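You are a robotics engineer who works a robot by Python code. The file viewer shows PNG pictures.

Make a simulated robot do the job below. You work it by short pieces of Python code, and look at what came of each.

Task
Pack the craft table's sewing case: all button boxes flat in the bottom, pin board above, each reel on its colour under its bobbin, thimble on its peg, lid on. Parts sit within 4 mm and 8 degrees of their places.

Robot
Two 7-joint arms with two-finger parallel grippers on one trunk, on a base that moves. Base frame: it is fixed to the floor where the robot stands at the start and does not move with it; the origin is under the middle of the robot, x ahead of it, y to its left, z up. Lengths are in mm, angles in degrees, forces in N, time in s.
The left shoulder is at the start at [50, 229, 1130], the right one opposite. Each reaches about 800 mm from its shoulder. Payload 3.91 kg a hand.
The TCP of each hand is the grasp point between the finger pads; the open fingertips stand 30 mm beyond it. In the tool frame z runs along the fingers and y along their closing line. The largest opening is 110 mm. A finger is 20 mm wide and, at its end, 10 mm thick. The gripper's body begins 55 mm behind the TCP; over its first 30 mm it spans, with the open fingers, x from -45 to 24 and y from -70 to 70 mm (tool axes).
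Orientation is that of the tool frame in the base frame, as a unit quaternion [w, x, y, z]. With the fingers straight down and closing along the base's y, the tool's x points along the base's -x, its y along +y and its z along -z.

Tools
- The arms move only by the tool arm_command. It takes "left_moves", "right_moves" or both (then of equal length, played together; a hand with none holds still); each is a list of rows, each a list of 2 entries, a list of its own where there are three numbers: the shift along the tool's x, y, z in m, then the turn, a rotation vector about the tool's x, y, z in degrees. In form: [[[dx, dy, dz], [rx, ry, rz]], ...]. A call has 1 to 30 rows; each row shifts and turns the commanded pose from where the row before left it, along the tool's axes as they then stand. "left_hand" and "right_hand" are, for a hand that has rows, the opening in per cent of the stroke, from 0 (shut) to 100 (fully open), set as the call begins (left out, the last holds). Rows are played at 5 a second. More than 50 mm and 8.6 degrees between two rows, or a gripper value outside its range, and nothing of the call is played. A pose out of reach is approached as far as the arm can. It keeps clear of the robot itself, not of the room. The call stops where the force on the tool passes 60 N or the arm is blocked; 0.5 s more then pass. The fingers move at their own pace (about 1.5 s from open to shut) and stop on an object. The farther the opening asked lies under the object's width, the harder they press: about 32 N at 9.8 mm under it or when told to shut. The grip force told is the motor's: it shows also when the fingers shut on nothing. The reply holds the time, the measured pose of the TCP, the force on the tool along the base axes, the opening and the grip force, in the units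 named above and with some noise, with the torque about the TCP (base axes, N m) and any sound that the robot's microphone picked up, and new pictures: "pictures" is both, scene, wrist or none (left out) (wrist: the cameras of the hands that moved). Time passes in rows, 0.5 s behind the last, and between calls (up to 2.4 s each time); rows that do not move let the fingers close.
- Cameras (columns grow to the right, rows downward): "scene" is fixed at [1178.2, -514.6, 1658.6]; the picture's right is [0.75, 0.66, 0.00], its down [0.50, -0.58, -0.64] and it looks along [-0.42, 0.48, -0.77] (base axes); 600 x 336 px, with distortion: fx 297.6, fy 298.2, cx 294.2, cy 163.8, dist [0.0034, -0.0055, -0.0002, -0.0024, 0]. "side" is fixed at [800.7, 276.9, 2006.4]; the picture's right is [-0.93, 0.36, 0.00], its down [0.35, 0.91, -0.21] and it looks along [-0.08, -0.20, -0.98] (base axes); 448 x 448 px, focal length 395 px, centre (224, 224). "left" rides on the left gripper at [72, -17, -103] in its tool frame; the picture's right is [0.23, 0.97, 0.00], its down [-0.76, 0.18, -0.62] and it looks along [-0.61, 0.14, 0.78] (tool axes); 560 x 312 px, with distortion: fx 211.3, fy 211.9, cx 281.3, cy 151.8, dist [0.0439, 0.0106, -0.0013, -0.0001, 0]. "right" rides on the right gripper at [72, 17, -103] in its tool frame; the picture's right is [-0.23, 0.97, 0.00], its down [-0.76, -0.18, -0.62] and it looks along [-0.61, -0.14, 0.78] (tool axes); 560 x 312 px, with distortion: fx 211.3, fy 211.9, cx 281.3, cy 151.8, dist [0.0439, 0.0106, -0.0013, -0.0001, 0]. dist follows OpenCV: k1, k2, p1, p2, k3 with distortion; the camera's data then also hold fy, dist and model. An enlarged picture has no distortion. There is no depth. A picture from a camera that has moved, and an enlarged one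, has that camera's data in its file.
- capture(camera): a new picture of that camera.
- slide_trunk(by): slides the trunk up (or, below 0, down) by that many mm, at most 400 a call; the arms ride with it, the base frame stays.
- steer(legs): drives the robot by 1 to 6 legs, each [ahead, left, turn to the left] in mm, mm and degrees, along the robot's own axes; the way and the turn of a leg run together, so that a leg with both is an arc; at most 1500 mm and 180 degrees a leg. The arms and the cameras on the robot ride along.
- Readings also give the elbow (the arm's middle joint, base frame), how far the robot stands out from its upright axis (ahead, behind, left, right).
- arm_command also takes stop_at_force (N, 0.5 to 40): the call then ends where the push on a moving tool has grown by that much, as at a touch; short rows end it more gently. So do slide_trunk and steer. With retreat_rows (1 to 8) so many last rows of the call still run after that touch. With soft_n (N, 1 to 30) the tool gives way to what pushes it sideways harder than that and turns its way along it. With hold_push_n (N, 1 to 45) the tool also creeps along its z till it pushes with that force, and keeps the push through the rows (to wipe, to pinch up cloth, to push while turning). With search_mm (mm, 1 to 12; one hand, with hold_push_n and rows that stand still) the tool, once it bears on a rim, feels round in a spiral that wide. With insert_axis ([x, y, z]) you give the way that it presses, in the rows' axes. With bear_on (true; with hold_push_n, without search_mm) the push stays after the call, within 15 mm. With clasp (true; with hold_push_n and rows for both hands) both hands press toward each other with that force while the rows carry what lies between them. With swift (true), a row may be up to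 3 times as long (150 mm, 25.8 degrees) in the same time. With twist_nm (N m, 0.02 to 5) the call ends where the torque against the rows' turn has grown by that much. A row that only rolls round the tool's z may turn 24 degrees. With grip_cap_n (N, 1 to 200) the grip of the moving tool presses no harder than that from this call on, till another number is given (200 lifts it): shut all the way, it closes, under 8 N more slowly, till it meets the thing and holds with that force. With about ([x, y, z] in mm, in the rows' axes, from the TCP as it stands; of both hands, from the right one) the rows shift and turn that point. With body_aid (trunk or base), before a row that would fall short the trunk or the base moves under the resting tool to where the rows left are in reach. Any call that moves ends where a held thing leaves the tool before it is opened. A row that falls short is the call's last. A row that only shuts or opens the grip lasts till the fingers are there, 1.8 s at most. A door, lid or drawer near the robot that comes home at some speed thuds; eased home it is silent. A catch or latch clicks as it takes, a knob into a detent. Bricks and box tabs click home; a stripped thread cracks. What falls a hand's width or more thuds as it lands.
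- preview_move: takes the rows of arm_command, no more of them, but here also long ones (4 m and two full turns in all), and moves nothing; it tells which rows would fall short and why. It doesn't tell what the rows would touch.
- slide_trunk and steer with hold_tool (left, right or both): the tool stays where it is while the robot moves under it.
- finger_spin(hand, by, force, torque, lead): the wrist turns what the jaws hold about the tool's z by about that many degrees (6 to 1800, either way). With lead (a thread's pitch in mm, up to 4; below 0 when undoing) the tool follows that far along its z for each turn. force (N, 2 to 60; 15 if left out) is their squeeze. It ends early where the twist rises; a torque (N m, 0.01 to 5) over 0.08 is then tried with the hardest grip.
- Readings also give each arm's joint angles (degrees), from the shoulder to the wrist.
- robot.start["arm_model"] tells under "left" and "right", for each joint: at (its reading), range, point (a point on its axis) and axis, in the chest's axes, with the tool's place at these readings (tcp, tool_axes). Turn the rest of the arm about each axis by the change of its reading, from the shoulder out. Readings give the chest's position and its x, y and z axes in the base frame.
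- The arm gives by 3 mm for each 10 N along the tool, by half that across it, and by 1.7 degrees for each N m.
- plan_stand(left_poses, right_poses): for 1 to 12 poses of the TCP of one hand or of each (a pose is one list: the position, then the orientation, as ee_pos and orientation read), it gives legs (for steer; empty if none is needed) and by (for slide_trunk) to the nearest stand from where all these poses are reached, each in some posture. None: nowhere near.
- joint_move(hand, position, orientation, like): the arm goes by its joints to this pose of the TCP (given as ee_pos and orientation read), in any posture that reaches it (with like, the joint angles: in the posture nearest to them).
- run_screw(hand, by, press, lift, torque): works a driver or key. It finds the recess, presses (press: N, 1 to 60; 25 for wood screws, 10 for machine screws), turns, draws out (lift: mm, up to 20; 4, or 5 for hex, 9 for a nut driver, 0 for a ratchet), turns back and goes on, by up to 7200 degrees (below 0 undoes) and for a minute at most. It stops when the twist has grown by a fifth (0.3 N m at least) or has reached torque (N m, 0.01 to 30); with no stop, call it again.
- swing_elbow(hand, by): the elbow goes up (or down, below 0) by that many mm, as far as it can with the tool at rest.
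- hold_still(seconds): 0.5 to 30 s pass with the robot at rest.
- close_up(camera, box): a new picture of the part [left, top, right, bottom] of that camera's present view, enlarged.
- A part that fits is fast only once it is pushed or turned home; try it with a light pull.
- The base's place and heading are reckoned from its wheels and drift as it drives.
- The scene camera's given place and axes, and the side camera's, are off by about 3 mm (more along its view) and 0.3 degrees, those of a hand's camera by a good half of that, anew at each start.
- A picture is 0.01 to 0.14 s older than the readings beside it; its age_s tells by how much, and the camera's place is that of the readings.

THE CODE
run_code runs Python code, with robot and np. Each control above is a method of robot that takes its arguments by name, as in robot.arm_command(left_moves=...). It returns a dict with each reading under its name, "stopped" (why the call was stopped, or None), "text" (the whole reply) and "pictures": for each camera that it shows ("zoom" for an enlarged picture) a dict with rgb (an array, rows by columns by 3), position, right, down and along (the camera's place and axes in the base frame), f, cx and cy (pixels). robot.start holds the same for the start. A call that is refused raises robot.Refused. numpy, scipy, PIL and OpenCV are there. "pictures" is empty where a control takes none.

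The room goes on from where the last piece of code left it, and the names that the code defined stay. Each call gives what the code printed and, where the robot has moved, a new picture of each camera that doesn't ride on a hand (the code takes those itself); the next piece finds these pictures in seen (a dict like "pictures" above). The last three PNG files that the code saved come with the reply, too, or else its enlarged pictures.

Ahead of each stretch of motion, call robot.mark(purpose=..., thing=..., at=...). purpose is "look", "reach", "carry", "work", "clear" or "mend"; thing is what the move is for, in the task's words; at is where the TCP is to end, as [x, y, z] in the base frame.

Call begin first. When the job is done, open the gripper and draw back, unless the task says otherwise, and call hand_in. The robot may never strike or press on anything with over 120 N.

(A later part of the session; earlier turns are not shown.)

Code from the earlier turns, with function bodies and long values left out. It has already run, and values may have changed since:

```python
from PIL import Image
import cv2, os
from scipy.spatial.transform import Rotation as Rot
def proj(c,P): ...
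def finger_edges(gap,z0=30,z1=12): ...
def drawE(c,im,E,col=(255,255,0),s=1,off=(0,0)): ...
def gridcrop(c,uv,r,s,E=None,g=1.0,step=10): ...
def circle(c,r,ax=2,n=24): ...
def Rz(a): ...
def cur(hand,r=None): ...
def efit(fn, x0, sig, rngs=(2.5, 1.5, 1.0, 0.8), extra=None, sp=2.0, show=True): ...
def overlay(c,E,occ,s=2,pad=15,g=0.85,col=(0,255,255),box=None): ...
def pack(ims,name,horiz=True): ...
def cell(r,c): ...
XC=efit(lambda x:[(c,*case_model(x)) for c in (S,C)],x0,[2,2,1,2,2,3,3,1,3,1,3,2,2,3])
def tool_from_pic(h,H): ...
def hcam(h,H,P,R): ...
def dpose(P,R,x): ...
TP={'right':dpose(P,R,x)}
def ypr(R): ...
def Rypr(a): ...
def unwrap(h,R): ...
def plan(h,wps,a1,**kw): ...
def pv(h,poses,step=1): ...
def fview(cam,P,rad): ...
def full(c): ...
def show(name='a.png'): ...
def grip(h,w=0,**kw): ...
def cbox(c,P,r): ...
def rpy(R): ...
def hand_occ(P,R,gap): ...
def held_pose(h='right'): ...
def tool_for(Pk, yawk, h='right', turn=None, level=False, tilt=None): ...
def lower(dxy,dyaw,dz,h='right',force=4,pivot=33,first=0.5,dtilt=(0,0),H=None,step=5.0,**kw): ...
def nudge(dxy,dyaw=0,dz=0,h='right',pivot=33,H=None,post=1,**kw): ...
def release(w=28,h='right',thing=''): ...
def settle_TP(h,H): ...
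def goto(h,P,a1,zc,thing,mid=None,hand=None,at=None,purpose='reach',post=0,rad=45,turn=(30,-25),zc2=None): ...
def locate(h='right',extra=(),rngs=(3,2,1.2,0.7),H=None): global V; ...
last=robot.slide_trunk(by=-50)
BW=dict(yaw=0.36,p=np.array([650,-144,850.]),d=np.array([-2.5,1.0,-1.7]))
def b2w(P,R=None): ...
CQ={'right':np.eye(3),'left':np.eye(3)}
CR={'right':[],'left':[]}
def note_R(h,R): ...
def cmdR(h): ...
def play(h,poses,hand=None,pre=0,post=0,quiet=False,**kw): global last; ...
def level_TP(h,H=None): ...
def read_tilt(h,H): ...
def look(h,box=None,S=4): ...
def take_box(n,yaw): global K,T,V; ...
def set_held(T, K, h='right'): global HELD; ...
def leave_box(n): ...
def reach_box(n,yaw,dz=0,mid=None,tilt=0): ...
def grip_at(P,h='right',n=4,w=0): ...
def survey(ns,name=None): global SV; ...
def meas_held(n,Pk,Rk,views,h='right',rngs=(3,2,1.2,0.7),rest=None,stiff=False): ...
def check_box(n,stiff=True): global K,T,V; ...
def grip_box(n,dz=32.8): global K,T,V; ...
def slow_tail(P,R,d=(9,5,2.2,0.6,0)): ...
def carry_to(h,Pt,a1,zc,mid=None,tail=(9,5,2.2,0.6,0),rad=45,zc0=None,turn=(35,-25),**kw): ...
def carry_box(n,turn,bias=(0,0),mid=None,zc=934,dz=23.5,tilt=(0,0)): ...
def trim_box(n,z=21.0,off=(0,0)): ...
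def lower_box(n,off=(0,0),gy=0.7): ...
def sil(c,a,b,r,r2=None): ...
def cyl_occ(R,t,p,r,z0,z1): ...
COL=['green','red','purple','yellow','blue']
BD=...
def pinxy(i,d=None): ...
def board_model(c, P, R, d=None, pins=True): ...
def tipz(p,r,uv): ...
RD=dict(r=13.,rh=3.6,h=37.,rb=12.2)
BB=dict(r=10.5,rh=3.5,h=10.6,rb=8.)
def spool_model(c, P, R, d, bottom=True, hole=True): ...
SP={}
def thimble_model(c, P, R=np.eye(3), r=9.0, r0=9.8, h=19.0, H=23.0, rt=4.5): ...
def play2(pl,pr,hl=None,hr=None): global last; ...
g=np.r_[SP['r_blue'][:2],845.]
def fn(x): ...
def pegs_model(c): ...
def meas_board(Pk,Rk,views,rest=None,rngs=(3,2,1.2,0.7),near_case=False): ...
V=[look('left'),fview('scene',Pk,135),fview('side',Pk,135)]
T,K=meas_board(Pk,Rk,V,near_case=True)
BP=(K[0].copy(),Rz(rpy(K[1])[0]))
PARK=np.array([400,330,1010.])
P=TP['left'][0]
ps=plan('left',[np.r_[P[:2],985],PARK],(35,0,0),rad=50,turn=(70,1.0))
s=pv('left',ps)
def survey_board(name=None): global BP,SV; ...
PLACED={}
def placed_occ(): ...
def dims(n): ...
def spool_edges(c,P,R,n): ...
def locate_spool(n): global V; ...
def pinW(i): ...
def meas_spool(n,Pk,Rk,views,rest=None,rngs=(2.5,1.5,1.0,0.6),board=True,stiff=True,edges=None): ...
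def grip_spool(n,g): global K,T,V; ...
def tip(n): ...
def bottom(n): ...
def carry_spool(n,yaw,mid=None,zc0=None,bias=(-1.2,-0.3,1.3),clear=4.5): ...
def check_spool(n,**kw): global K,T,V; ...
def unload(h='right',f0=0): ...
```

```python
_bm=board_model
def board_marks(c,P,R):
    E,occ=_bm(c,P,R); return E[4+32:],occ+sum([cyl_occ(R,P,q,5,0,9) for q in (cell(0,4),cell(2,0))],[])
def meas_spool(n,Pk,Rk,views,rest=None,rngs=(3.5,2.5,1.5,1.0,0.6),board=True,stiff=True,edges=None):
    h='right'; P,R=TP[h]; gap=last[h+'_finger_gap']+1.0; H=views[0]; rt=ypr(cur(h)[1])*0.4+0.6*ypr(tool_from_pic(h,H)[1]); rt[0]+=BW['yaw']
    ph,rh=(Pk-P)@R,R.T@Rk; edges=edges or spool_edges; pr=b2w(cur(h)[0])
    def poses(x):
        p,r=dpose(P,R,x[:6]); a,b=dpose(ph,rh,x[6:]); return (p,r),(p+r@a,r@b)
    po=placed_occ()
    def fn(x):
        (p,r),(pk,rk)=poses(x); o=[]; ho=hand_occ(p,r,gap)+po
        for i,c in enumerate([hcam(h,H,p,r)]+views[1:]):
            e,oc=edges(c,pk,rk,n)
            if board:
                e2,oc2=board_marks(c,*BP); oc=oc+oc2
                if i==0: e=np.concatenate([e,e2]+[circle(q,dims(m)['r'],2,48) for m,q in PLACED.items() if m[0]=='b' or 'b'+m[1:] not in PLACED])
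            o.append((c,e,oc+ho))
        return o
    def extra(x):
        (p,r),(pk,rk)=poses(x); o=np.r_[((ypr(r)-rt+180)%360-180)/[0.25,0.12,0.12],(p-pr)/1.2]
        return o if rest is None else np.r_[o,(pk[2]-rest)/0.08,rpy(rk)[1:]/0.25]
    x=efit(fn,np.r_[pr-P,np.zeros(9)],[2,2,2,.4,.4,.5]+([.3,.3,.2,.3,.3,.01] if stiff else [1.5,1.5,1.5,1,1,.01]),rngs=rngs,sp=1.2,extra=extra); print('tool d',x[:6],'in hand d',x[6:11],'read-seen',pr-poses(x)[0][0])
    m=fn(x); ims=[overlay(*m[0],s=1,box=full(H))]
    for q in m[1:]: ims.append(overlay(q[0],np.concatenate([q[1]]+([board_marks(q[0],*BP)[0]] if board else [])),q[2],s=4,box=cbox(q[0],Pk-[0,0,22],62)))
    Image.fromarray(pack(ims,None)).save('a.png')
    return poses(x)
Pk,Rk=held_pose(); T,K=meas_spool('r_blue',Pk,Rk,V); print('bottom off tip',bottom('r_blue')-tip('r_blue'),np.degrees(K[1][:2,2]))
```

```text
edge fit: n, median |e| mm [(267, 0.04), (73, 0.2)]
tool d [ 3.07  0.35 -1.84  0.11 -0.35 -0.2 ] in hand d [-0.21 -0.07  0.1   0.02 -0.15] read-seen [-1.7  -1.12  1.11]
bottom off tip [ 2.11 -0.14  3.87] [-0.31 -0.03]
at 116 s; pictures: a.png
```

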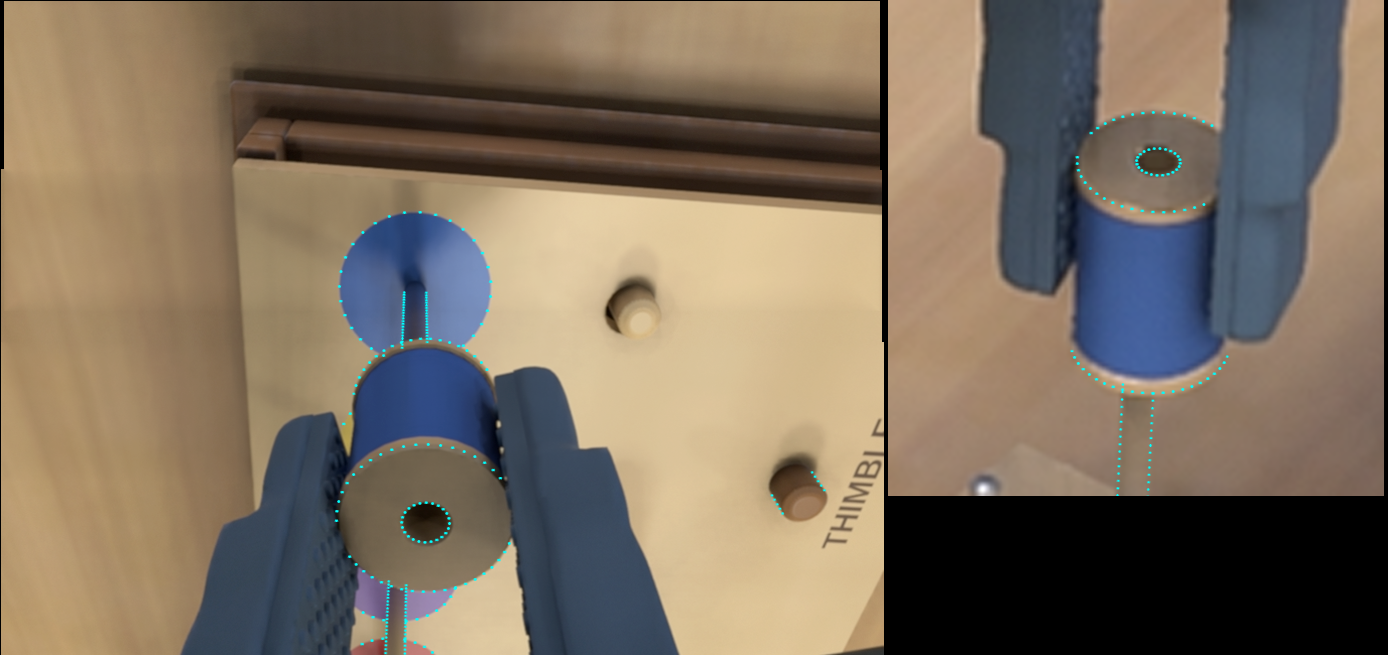

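```python
def lower_spool(n,gain=0.9,extra=0.0,force=5):
    e=bottom(n)-tip(n); set_held(T,K); zt=BP[0][2]+(0 if n[0]=='r' else RD['h'])
    return lower(-gain*e[:2],0,bottom(n)[2]-zt+extra,force=force,pivot=HELD[0][2]+dims(n)['h'])
def rest_check(n):
    check_spool(n); print('above seat',bottom(n)[2]-BP[0][2]-(0 if n[0]=='r' else RD['h']))
lower_spool('r_blue'); rest_check('r_blue')
```

```text
t 119.3 14 rows; aim [605.19 246.59 890.78] [-70.02  -0.02   0.  ] read-aim [-1.74 -0.76  1.02] [-0.24  0.05  0.16] F [-0.1, -0.4, 1.3] gap 25.5 32.3 q [77.0, -0.7, -86.3, 46.9, -102.4, 84.0, -20.4] cz 1187.6
edge fit: n, median |e| mm [(163, 0.05), (68, 0.24)]
tool d [-0.6  -0.43  0.9   0.01 -0.27 -0.15] in hand d [ 0.03 -0.23 -0.02  0.01 -0.02] read-seen [-1.14 -0.33  0.12]
bottom off tip [ -0.42  -0.5  -54.1 ] axis lean [-0.58 -0.02]
above seat 0.9456047986577687
at 119 s; pictures: scene, side, a.png
```

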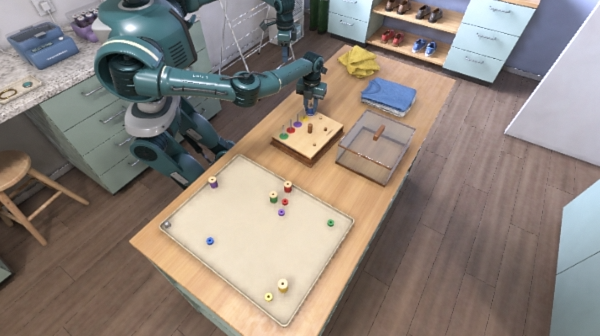

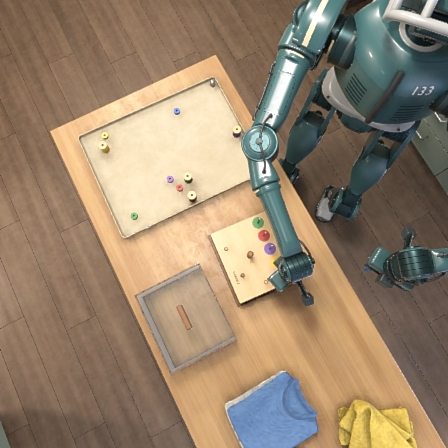

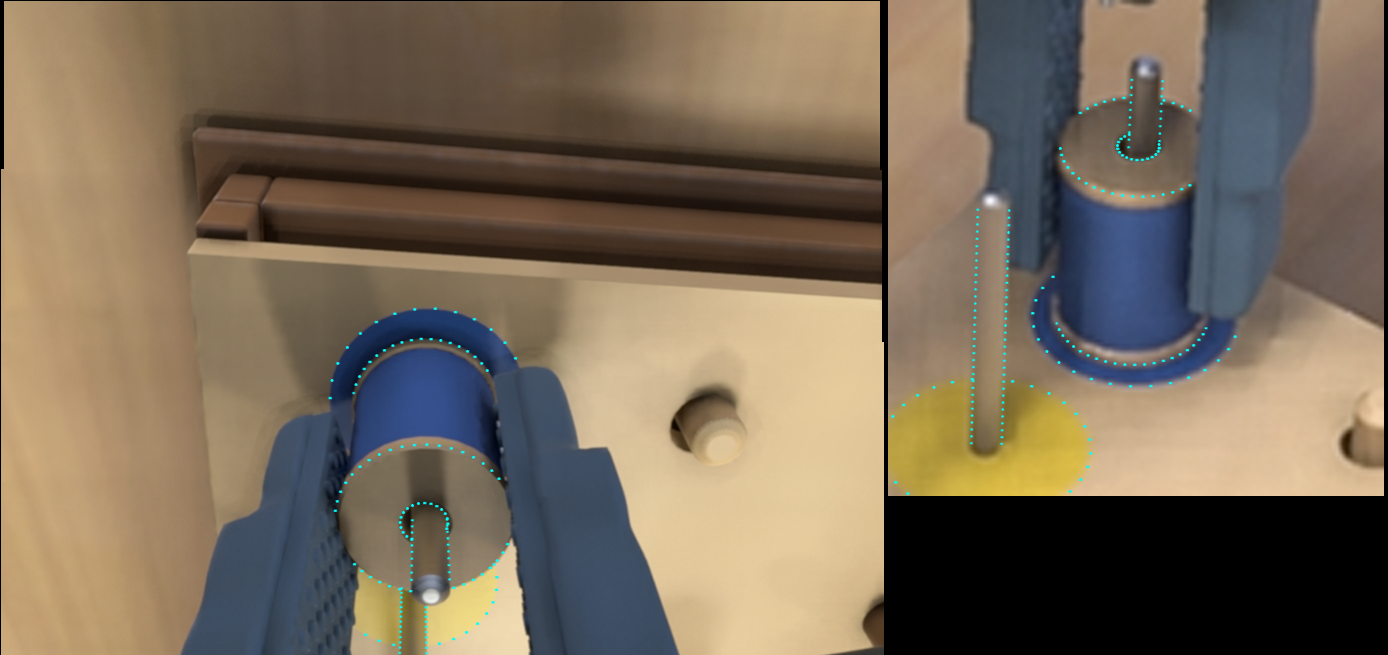

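```python
def leave_spool(n,w):
    set_held(T,K); unload(); PLACED[n]=np.r_[K[0][:2],BP[0][2]+RD['h']+(0 if n[0]=='r' else BB['h'])]
    release(w,thing=n[2:]+(' reel' if n[0]=='r' else ' bobbin'))
def gpose(n,a):
    R=Rypr(a)
    if n[0]=='r': return SP[n]-[0,0,22.5 if a[1]==0 else 20.5]-30*R[:,2]+ (np.r_[R[:2,2]*0,0])
def reach_spool(n,a,g,wps,rad=45,turn=(40,-40),hand=None):
    robot.mark(purpose='reach',thing=n[2:]+(' reel' if n[0]=='r' else ' bobbin') if n[1]=='_' else n,at=[float(v) for v in g])
    P=TP['right'][0]; ps=plan('right',[np.r_[P[:2],wps[0][2]]]+list(wps)+[g],a,rad=rad,turn=turn)
    s=pv('right',ps,2 if len(ps)>30 else 1); print(len(ps),s); assert s.startswith('every')
    play('right',ps,hand=hand)
def grip_at(P,h='right',n=4,w=0):
    # centre sideways only, while the fingers close
    P0,R=TP[h]; P=np.r_[P[:2],max(P0[2],P[2]-1.0)]
    if np.linalg.norm(P-P0)<1.0: return grip(h,w)
    return play(h,[(P,R)],hand=w,post=n-1)
leave_spool('r_blue',38)
g=np.r_[SP['r_purple'][:2],845.]
reach_spool('r_purple',(0,0,0),g+[0.8,0.8,-1.0],[(615,20,960),(625,-225,885),(590,-234.6,858)],turn=(60,-75))
locate_spool('r_purple'); print(TP['right'][0]-g)
```

```text
18 every row is in reach
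t 124.0 18 rows; aim [ 561.6  -234.58  844.  ] [ 0. -0.  0.] read-aim [-1.72 -0.68  1.1 ] [-0.21  0.23 -0.11] F [0.5, -0.7, -0.9] gap 37.8 0.1 q [56.2, 92.1, -98.5, 140.3, -124.5, 63.6, -81.7] cz 1187.6
edge fit: n, median |e| mm [(93, 0.06)]
tool d [-1.28 -1.26  1.2 ] [0.28 0.11 0.39]
[-0.48 -0.46  0.2 ]
at 124 s; pictures: scene, side, a.png
```

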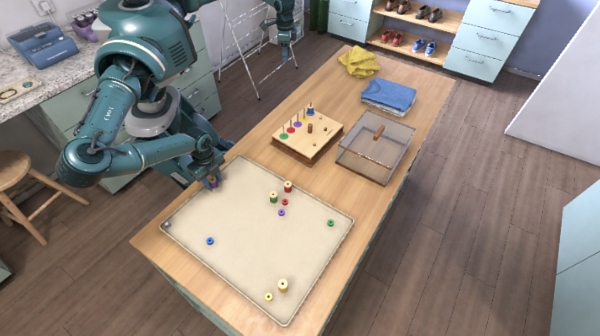

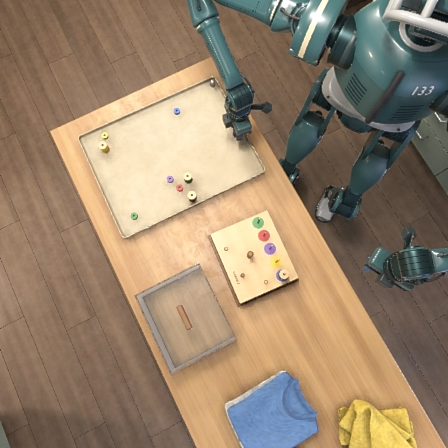

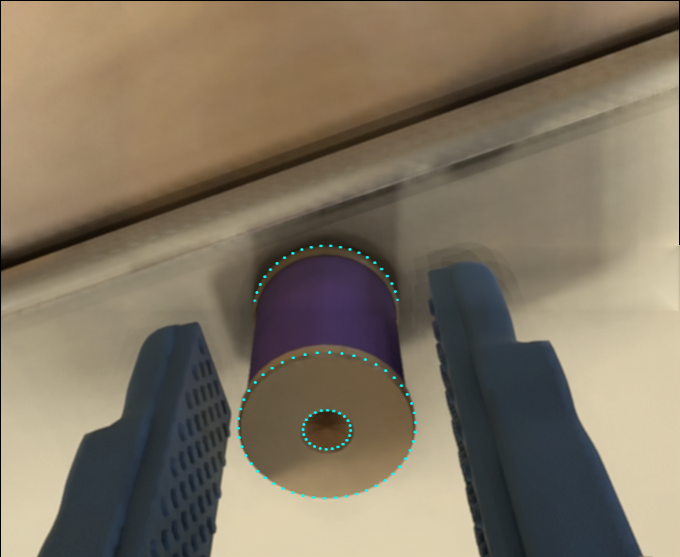

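```python
grip_spool('r_purple',g); set_held(T,K); unload()
carry_spool('r_purple',-70,mid=[(628,-190,905),(620,-20,976)],zc0=864,bias=(-2.2,-0.5,1.6)); check_spool('r_purple')
```

```text
t 124.5 1 rows; aim [ 560.32 -235.84  845.2 ] [-0.08  0.05 -0.01] read-aim [-0.44  0.38 -0.1 ] [-0.13  0.18 -0.1 ] F [1.0, 0.3, 0.8] gap 25.7 31.4 q [56.2, 92.1, -98.5, 140.3, -124.4, 63.6, -81.8] cz 1187.6
edge fit: n, median |e| mm [(80, 0.07), (54, 0.44)]
tool d [-0.26  0.91  0.04 -0.05 -0.13 -0.04] in hand d [ 0.07 -0.28  0.07 -0.02  0.2 ] read-seen [-0.18 -0.53 -0.13]
moved [-0.31  0.63 -0.  ] [-0.04  0.07 -0.02] in hand [-0.41  0.19  5.61]
18 every row is in reach
t 128.3 18 rows; aim [606.43 160.75 951.45] [-70.     0.08  -0.03] read-aim [ 2.65  1.82 -1.55] [-0.1   0.31 -0.12] F [-1.1, -0.8, 0.0] gap 25.6 32.1 q [80.5, 19.3, -84.0, 79.3, -99.1, 91.3, -8.9] cz 1187.7
edge fit: n, median |e| mm [(406, 0.06), (76, 0.24)]
tool d [ 1.71  1.01 -1.35 -0.05  0.03 -0.05] in hand d [-0.09 -0.13 -0.05 -0.07  0.1 ] read-seen [ 0.94  0.81 -0.21]
bottom off tip [-0.61  0.46  5.3 ] axis lean [ 0.04 -0.12]
at 128 s; pictures: scene, side, a.png
```

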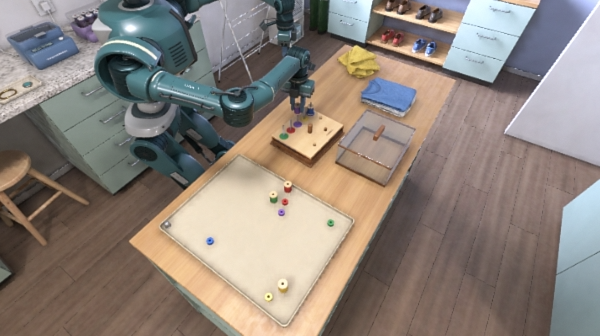

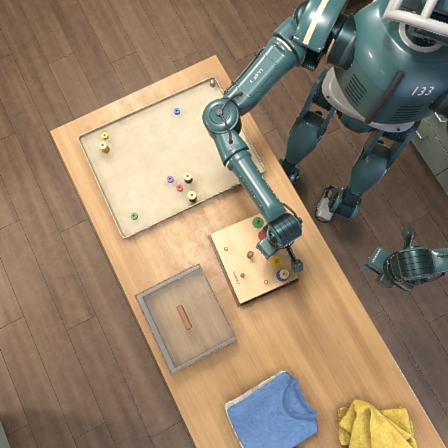

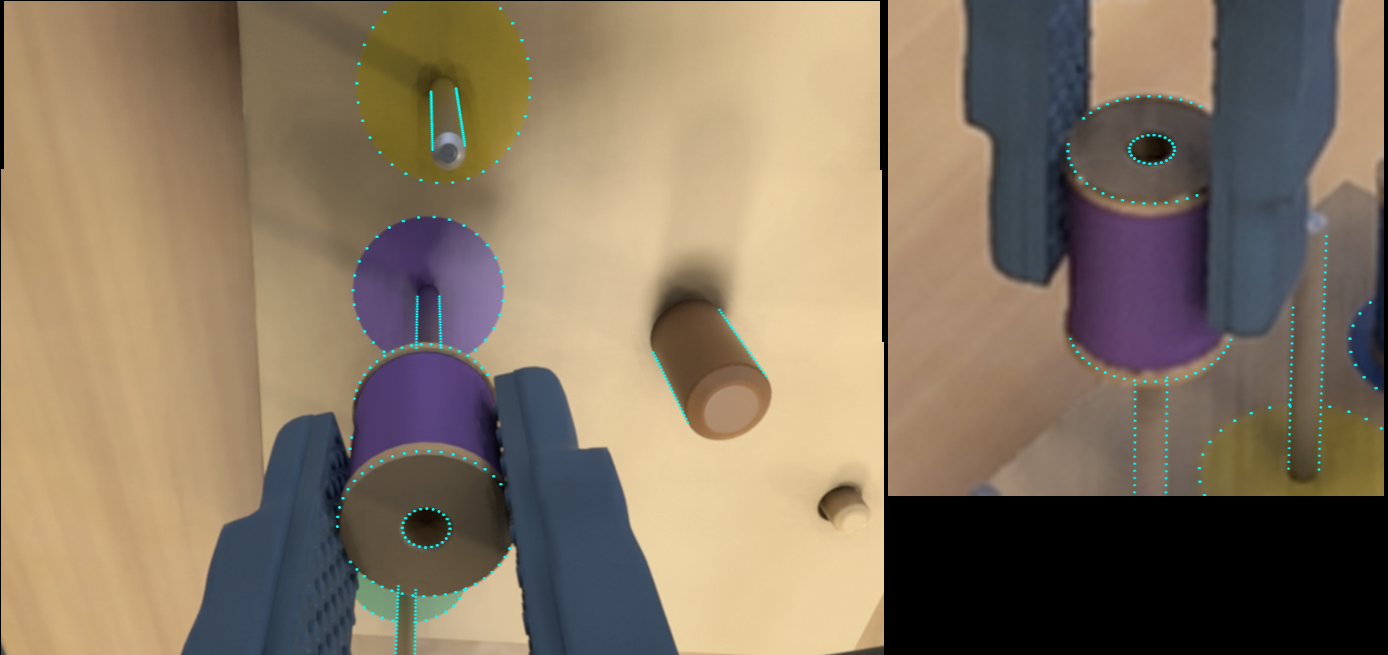

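```python
def lower_spool(n,off=(0.4,0.15),extra=0.2,force=5):
    e=bottom(n)-tip(n); set_held(T,K); zt=BP[0][2]+(0 if n[0]=='r' else RD['h'])
    return lower(-e[:2]+off,0,bottom(n)[2]-zt+extra,force=force,pivot=HELD[0][2]+dims(n)['h'])
lower_spool('r_purple'); rest_check('r_purple')
```

```text
t 131.7 15 rows; aim [609.15 161.45 890.2 ] [-70.01   0.1   -0.04] read-aim [-2.26 -0.1   1.5 ] [-0.09  0.22 -0.02] F [1.0, -0.5, 2.7] gap 25.6 31.8 q [75.4, 18.5, -86.9, 76.6, -103.0, 85.5, -10.1] cz 1187.8
edge fit: n, median |e| mm [(343, 0.1), (69, 0.39)]
tool d [-1.35 -0.25  0.76 -0.06 -0.07  0.01] in hand d [-0.13 -0.05 -0.   -0.02  0.02] read-seen [-0.91  0.15  0.75]
bottom off tip [ -0.89  -0.26 -53.28] axis lean [-0.03 -0.09]
above seat 1.721066282657148
at 132 s; pictures: scene, side, a.png
```

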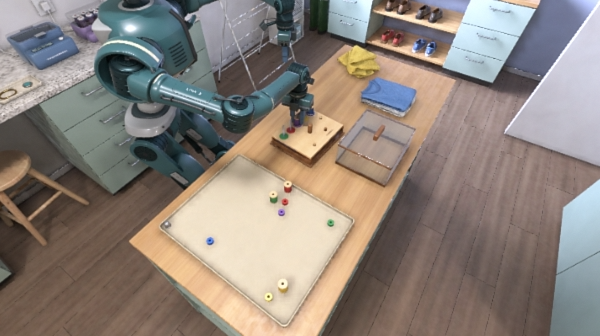

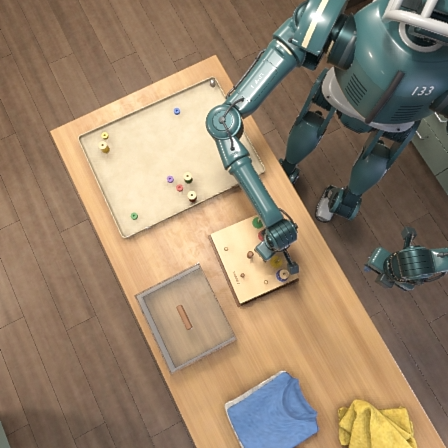

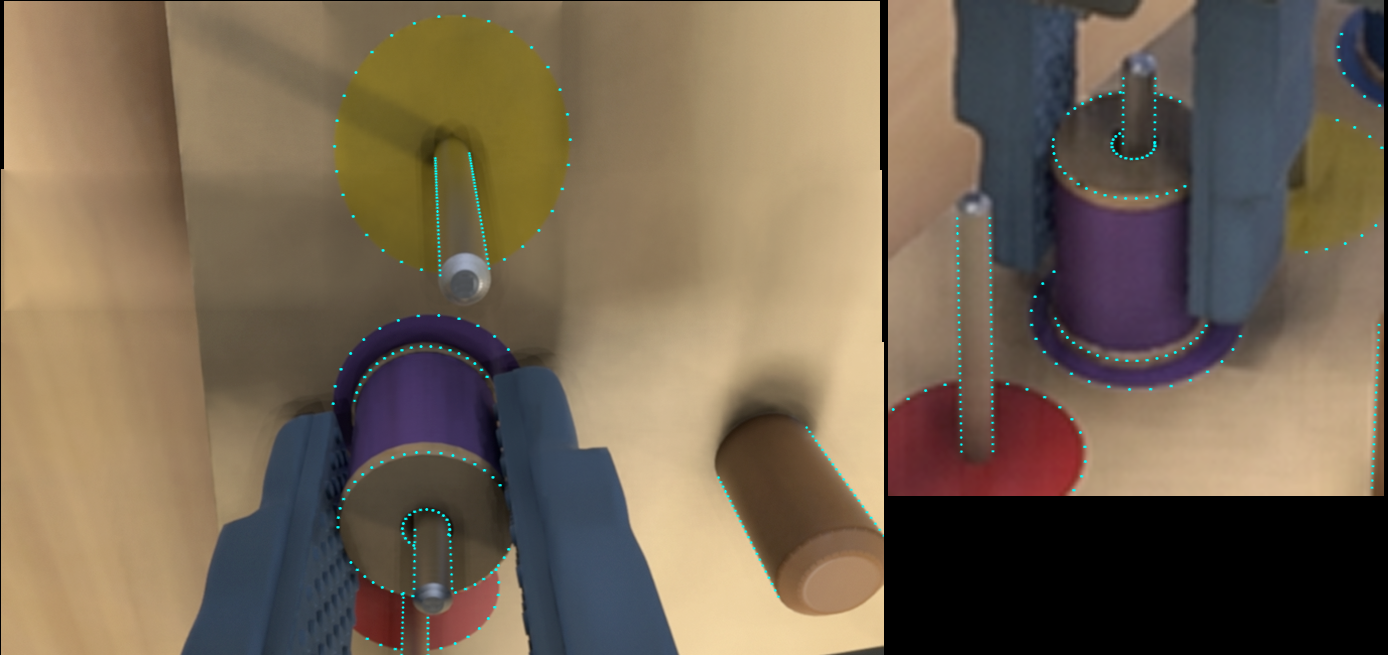

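```python
def survey_pins(name=None):
    global SV
    c0=pinW(2)+[0,0,25]; SV=[fview('side',c0,110),fview('scene',c0,100)]; ns=[m for m in PLACED if m[0]=='b' or 'b'+m[1:] not in PLACED]
    ho=hand_occ(*TP['right'],40)
    def fn(x):
        o=[]
        for c in SV:
            E,occ=board_marks(c,BP[0]+[x[0],x[1],0],Rz(x[2])@BP[1]); E=[E]
            for i,m in enumerate(ns): E.append(circle(PLACED[m]+x[3+3*i:6+3*i],dims(m)['r'],2,48))
            o.append((c,np.concatenate(E),occ+ho+[q for m,p in PLACED.items() for q in cyl_occ(np.eye(3),p,np.zeros(3),dims(m)['r']-1,-dims(m)['h'],-2.5)]))
        return o
    x=efit(fn,np.zeros(3+3*len(ns)),[1,1,.5]+[1,1,1.5]*len(ns),rngs=(1.5,1,0.6),sp=1.5); print('board moved',x[:3])
    for i,m in enumerate(ns): PLACED[m]=PLACED[m]+x[3+3*i:6+3*i]; print(m,'top off pin foot',PLACED[m]-pinW(COL.index(m[2:])))
    globals()['BP']=(BP[0]+[x[0],x[1],0],Rz(x[2])@BP[1])
    if name: pack([c['rgb'] for c in SV],name)
leave_spool('r_purple',38)
a=(-25,13,0); g=np.r_[SP['r_yellow'][:2],827.5]-20*Rypr(a)[:,2]
reach_spool('r_yellow',a,g+[0.5,0.8,-0.5],[(680,40,955),np.r_[g[:2],900]],rad=50)
locate_spool('r_yellow'); print(TP['right'][0]-g); survey_pins()
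```

```text
20 every row is in reach
t 136.6 20 rows; aim [ 975.15 -332.21  846.49] [-25.  13.   0.] read-aim [0.64 0.97 0.41] [ 0.    0.07 -0.  ] F [0.4, 0.1, 0.5] gap 37.6 0.0 q [65.0, 62.3, -82.9, 37.9, -94.6, 62.2, -135.7] cz 1193.6
edge fit: n, median |e| mm [(40, 0.5)]
tool d [-0.26 -0.5   0.28] [0.48 0.53 0.62]
[ 0.24  0.3  -0.22]
edge fit: n, median |e| mm [(673, 0.06), (634, 0.15)]
board moved [-0.15 -0.03  0.1 ]
r_blue top off pin foot [-0.2  -1.04 37.48]
r_purple top off pin foot [-0.68 -0.56 37.31]
at 137 s; pictures: scene, side, a.png
```

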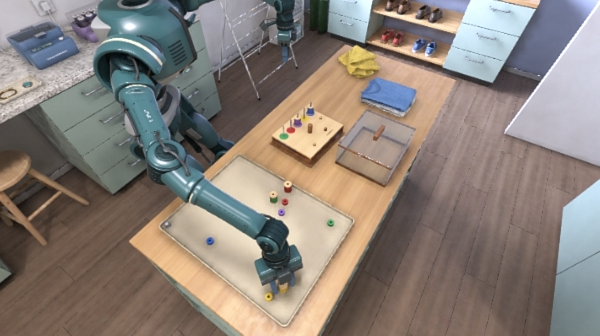

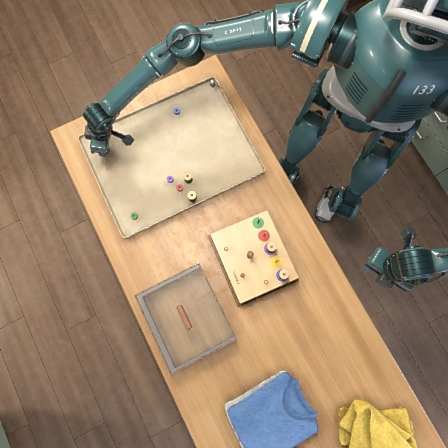

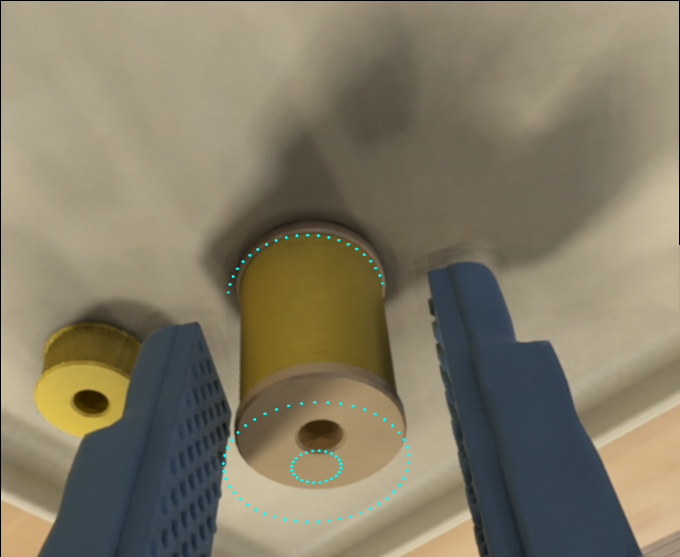

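```python
n='r_yellow'; P,R=TP['right']; FC=fview('scene',SP[n]-[0,0,10],30); FS=fview('side',SP[n],30); H=look('right',[200,30,370,170])
ims=[]
for c in (FC,FS):
    E=np.concatenate([spool_edges(c,SP[n],np.eye(3),n)[0],finger_edges(38.5)@R.T+P]); ims.append(gridcrop(c,proj(c,SP[n]-[0,0,15]),80,4,E,0.8,0))
c=hcam('right',H,P,R); im=H['rgb'].copy(); drawE(c,im,spool_edges(c,SP[n],np.eye(3),n)[0]); drawE(c,im,finger_edges(38.5)@R.T+P); ims.append(im)
pack(ims,'a.png'); print(robot.capture(camera='right')['pictures']['right']['age_s'],tool_from_pic('right',H)[0],last['right_ee_pos'],ypr(R))
```

```text
0.039 [ 978.29 -334.8   849.17] [977.1, -334.3, 848.6] [-24.99  13.03  -0.03]
at 137 s; pictures: a.png
```

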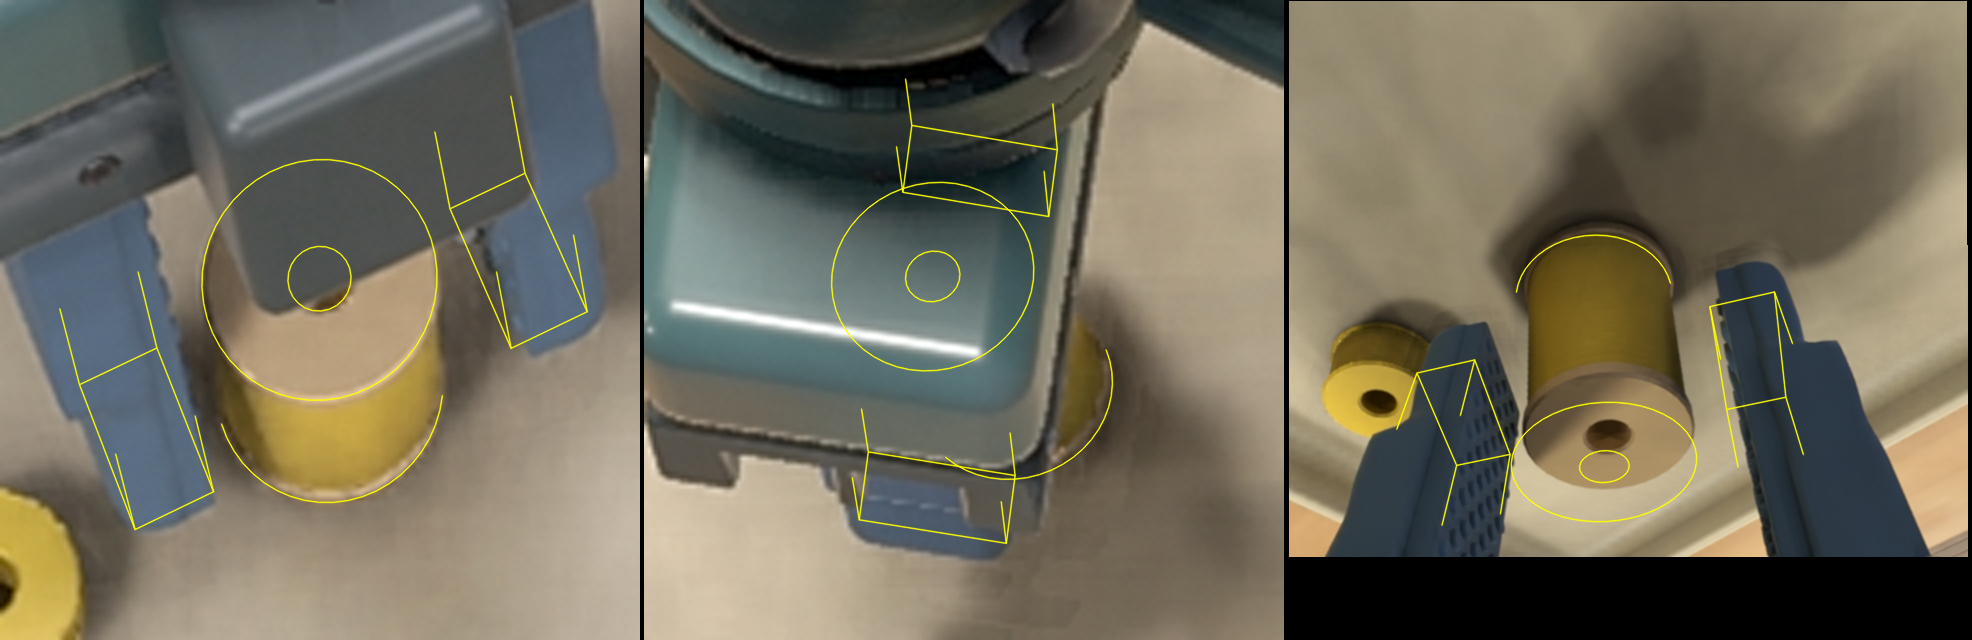

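```python
print(np.linalg.svd(CQ['right'])[1]*100,np.linalg.svd(CQ['left'])[1]*100)
def ortho3(M): u,s,vt=np.linalg.svd(M); return u@vt
for h in CQ: CQ[h]=ortho3(CQ[h]); CR[h]=[ortho3(m) for m in CR[h]]; TP[h]=(TP[h][0],ortho3(TP[h][1]))
def note_R(h,R): CQ[h]=ortho3(CQ[h]); CR[h].append(ortho3(R@CQ[h].T))
def cmdR(h): return ortho3(Rz(BW['yaw'])@Rot.from_matrix(np.array(CR[h][-14:])).mean().as_matrix()@ortho3(CQ[h]))
RD['h']=37.2
print(ypr(cmdR('right')))
locate_spool('r_yellow'); print(TP['right'][0]-g)
```

```text
[97.68 94.25 87.98] [100. 100. 100.]
[-24.97  13.03  -0.04]
edge fit: n, median |e| mm [(93, 0.1)]
tool d [-0.11  0.95  0.12] [0.39 0.3  0.41]
[ 0.13  1.25 -0.1 ]
at 137 s; pictures: a.png
```

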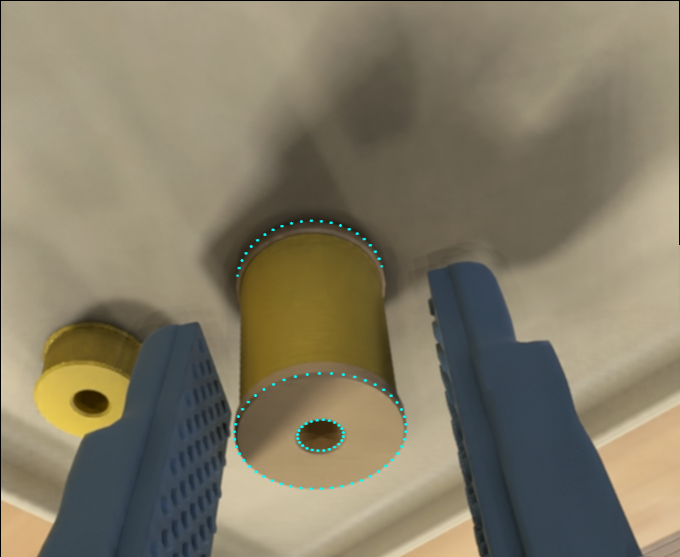

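```python
grip_spool('r_yellow',g); set_held(T,K); unload()
carry_spool('r_yellow',-78,mid=[(720,20,976)],zc0=900,bias=(-0.8,-0.5,1.2)); check_spool('r_yellow')
```

```text
t 137.5 4 rows; aim [ 974.65 -333.01  846.89] [-24.95  13.01  -0.06] read-aim [ 2.15  0.38 -0.19] [-0.04  0.06  0.05] F [-0.5, 0.7, 0.5] gap 25.5 32.2 q [65.0, 62.5, -82.8, 37.9, -94.5, 62.1, -135.8] cz 1193.6
edge fit: n, median |e| mm [(82, 0.14), (32, 0.19)]
tool d [ 0.61 -0.61 -0.02  0.02  0.03  0.03] in hand d [ 0.42  0.06 -0.12  0.02  0.08] read-seen [ 1.53  0.99 -0.17]
moved [ 0.24 -0.37 -0.  ] [0.03 0.11 0.04] in hand [-2.32  0.06  7.99]
23 every row is in reach
t 142.4 23 rows; aim [605.18 207.22 953.03] [-78.    13.    -0.07] read-aim [ 0.91  1.53 -0.43] [-0.02 -0.12 -0.1 ] F [0.6, -0.6, -0.1] gap 25.5 31.8 q [84.2, 0.0, -88.4, 50.3, -97.6, 100.3, -10.2] cz 1184.9
edge fit: n, median |e| mm [(403, 0.08), (77, 0.13)]
tool d [ 0.81  1.48 -1.    0.22 -0.01  0.1 ] in hand d [-0.05 -0.   -0.04  0.03  0.08] read-seen [0.09 0.05 0.57]
bottom off tip [-0.02  1.23  4.74] axis lean [ 0.07 -0.4 ]
at 142 s; pictures: scene, side, a.png
```

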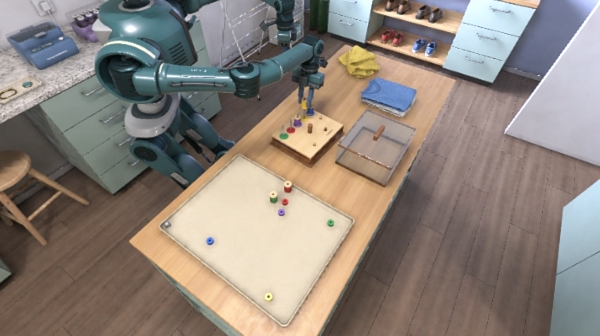

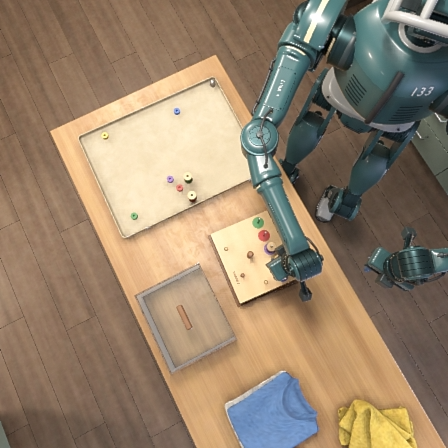

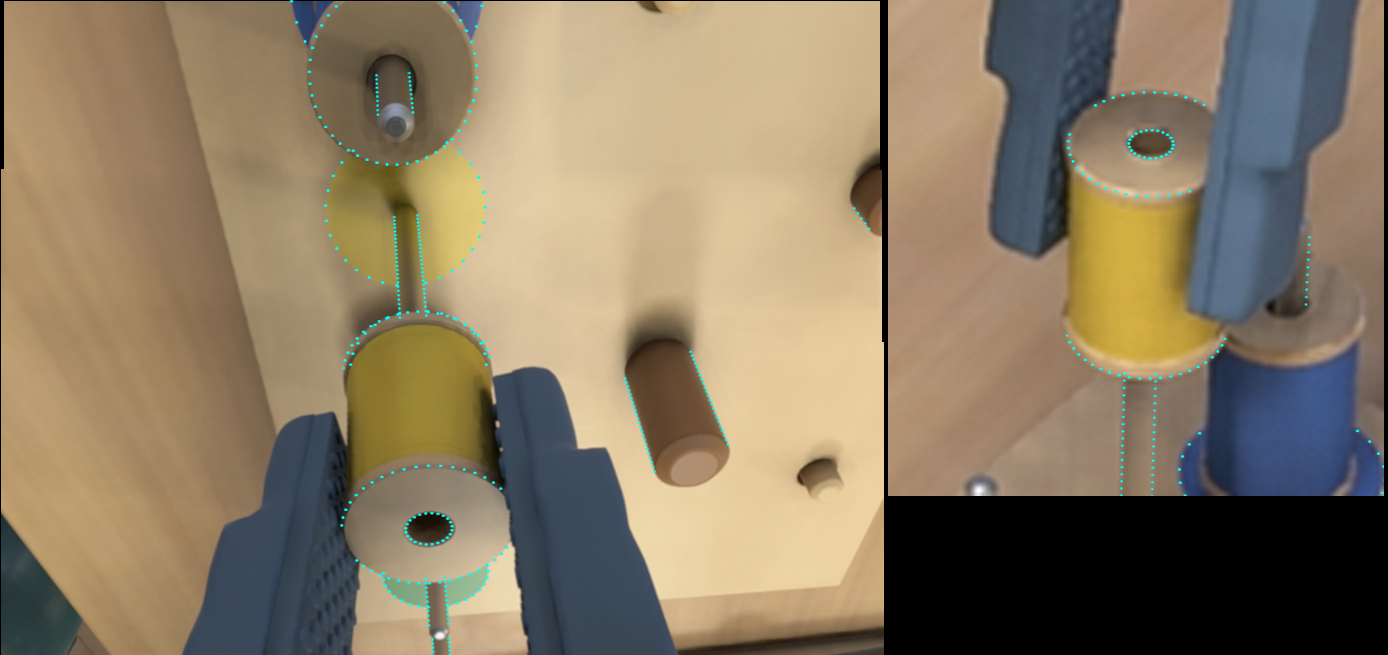

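```python
lower_spool('r_yellow',extra=0.0); rest_check('r_yellow')
```

```text
t 145.6 15 rows; aim [606.42 207.64 892.25] [-77.98  12.99  -0.09] read-aim [-0.92 -1.5  13.05] [ 0.13 -0.05 -0.19] F [-1.0, 2.6, -0.5] gap 25.5 31.6 q [80.0, -0.6, -90.6, 48.2, -99.6, 95.7, -11.2] cz 1184.9
   ["stopped in row 14 (right hand): the force on the tool changed by as much as was asked; the commanded pose now lies on the row's line, as far along as the tool got"]
edge fit: n, median |e| mm [(288, 0.1), (71, 0.19)]
tool d [ 0.94  0.81 -1.37  0.08 -0.1  -0.16] in hand d [-0.16  0.07  0.04  0.07  0.11] read-seen [-0.94 -0.81  1.37]
bottom off tip [  0.39  -0.55 -43.36] axis lean [ 0.25 -0.58]
above seat 11.662741046976066
at 146 s; pictures: scene, side, a.png
```

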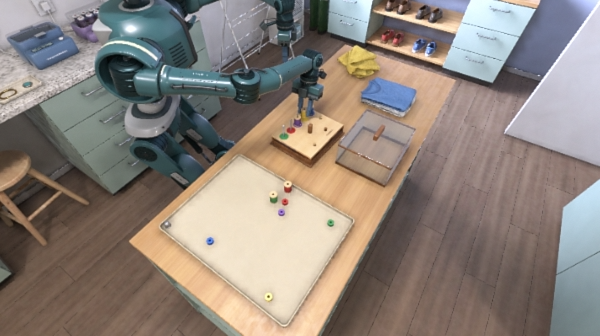

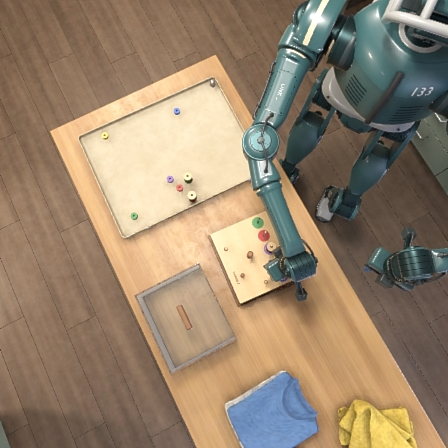

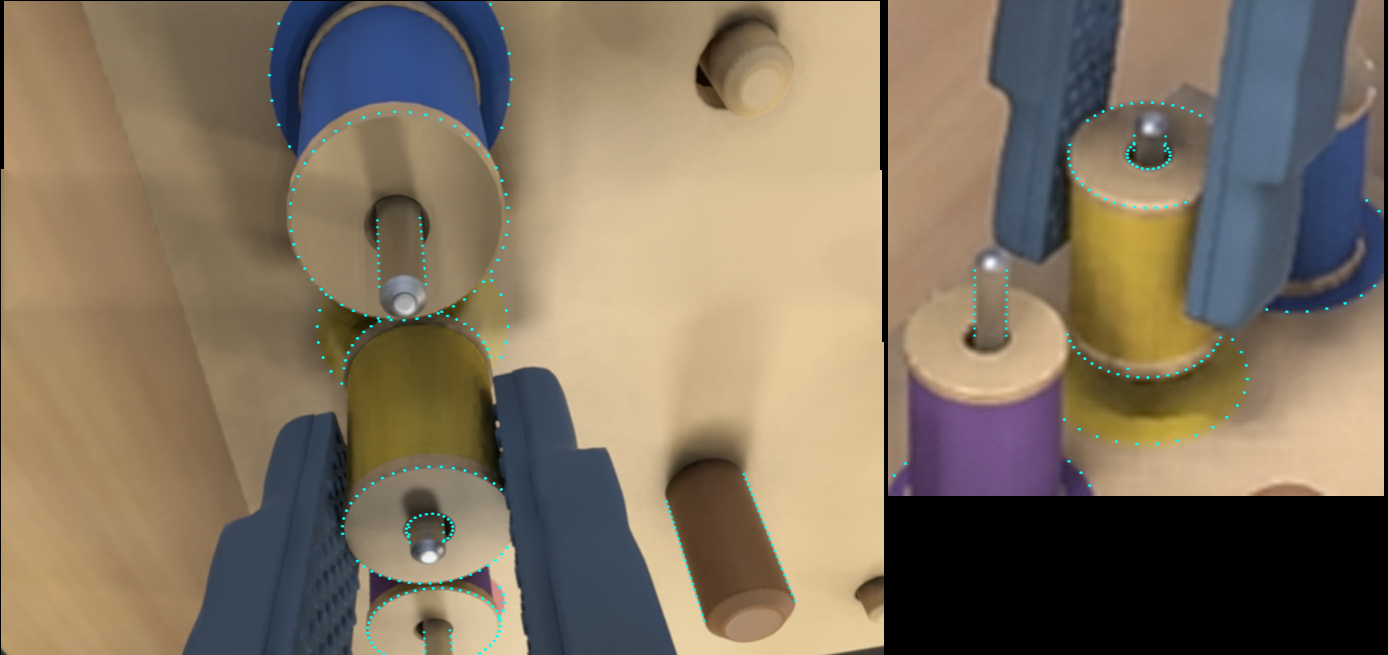

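```python
lower_spool('r_yellow',off=(0.1,0.7),extra=0.0,force=8); rest_check('r_yellow')
```

```text
t 147.0 5 rows; aim [606.14 208.21 892.26] [-77.8   12.93  -0.21] read-aim [-1.45 -0.27  1.04] [-0.22 -0.05  0.04] F [0.5, 0.3, 0.3] gap 25.5 32.1 q [78.9, -1.5, -91.1, 46.5, -100.0, 94.6, -11.7] cz 1184.9
edge fit: n, median |e| mm [(241, 0.1), (68, 0.18)]
tool d [-0.75  0.21  0.33  0.05 -0.08 -0.29] in hand d [-0.11 -0.07  0.07  0.08  0.06] read-seen [-0.7  -0.48  0.71]
bottom off tip [ -0.71   0.83 -54.74] axis lean [ 0.26 -0.68]
above seat 0.2807080524032699
at 147 s; pictures: scene, side, a.png
```

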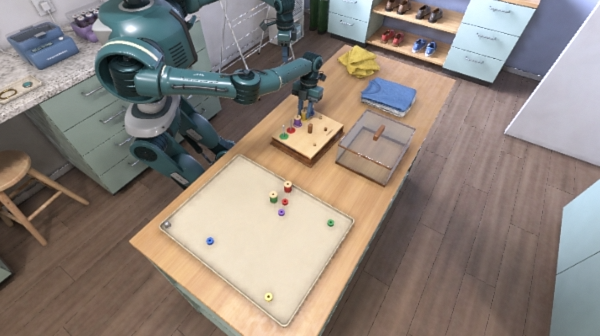

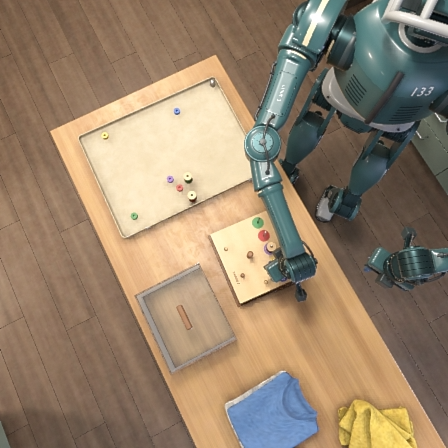

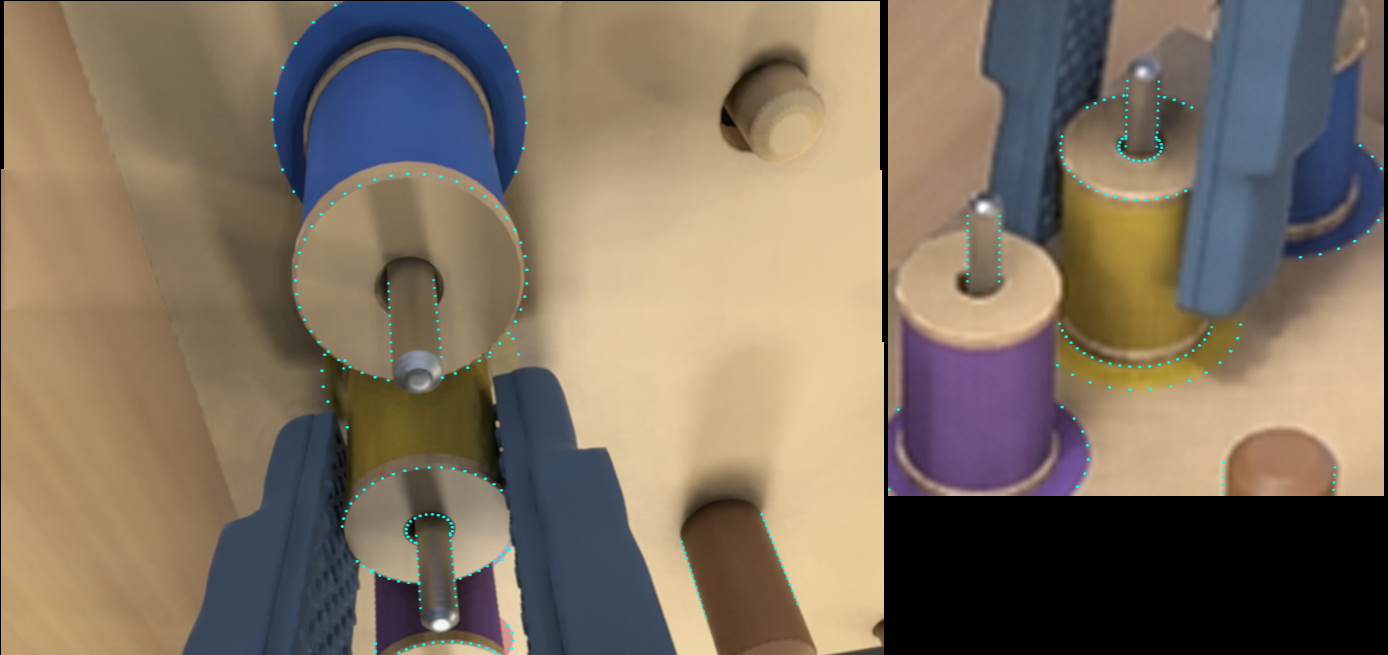

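```python
leave_spool('r_yellow',38)
a=(-65,0,0); g=np.r_[SP['r_red'][:2],845.5]
reach_spool('r_red',a,g+[0.8,0.6,-0.8],[(690,45,958),np.r_[g[:2],915]],rad=45)
locate_spool('r_red'); print(TP['right'][0]-g); survey_pins()
```

```text
14 every row is in reach
t 150.8 14 rows; aim [770.17 -79.37 844.7 ] [-65.  -0.   0.] read-aim [-1.65 -3.47  2.7 ] [-0.4   0.19  0.12] F [0.1, 0.6, 0.0] gap 37.6 0.0 q [68.9, 58.8, -87.2, 88.5, -100.9, 74.7, -42.2] cz 1184.9
edge fit: n, median |e| mm [(93, 0.17)]
tool d [-1.68 -1.96  2.66] [0.11 0.35 0.48]
[-0.88 -1.36  1.86]
edge fit: n, median |e| mm [(666, 0.07), (348, 0.16)]
board moved [ 0.46 -0.04  0.22]
r_blue top off pin foot [ 0.16 -1.25 37.62]
r_purple top off pin foot [-0.01 -0.64 37.4 ]
r_yellow top off pin foot [-0.08  0.23 37.57]
at 151 s; pictures: scene, side, a.png
```

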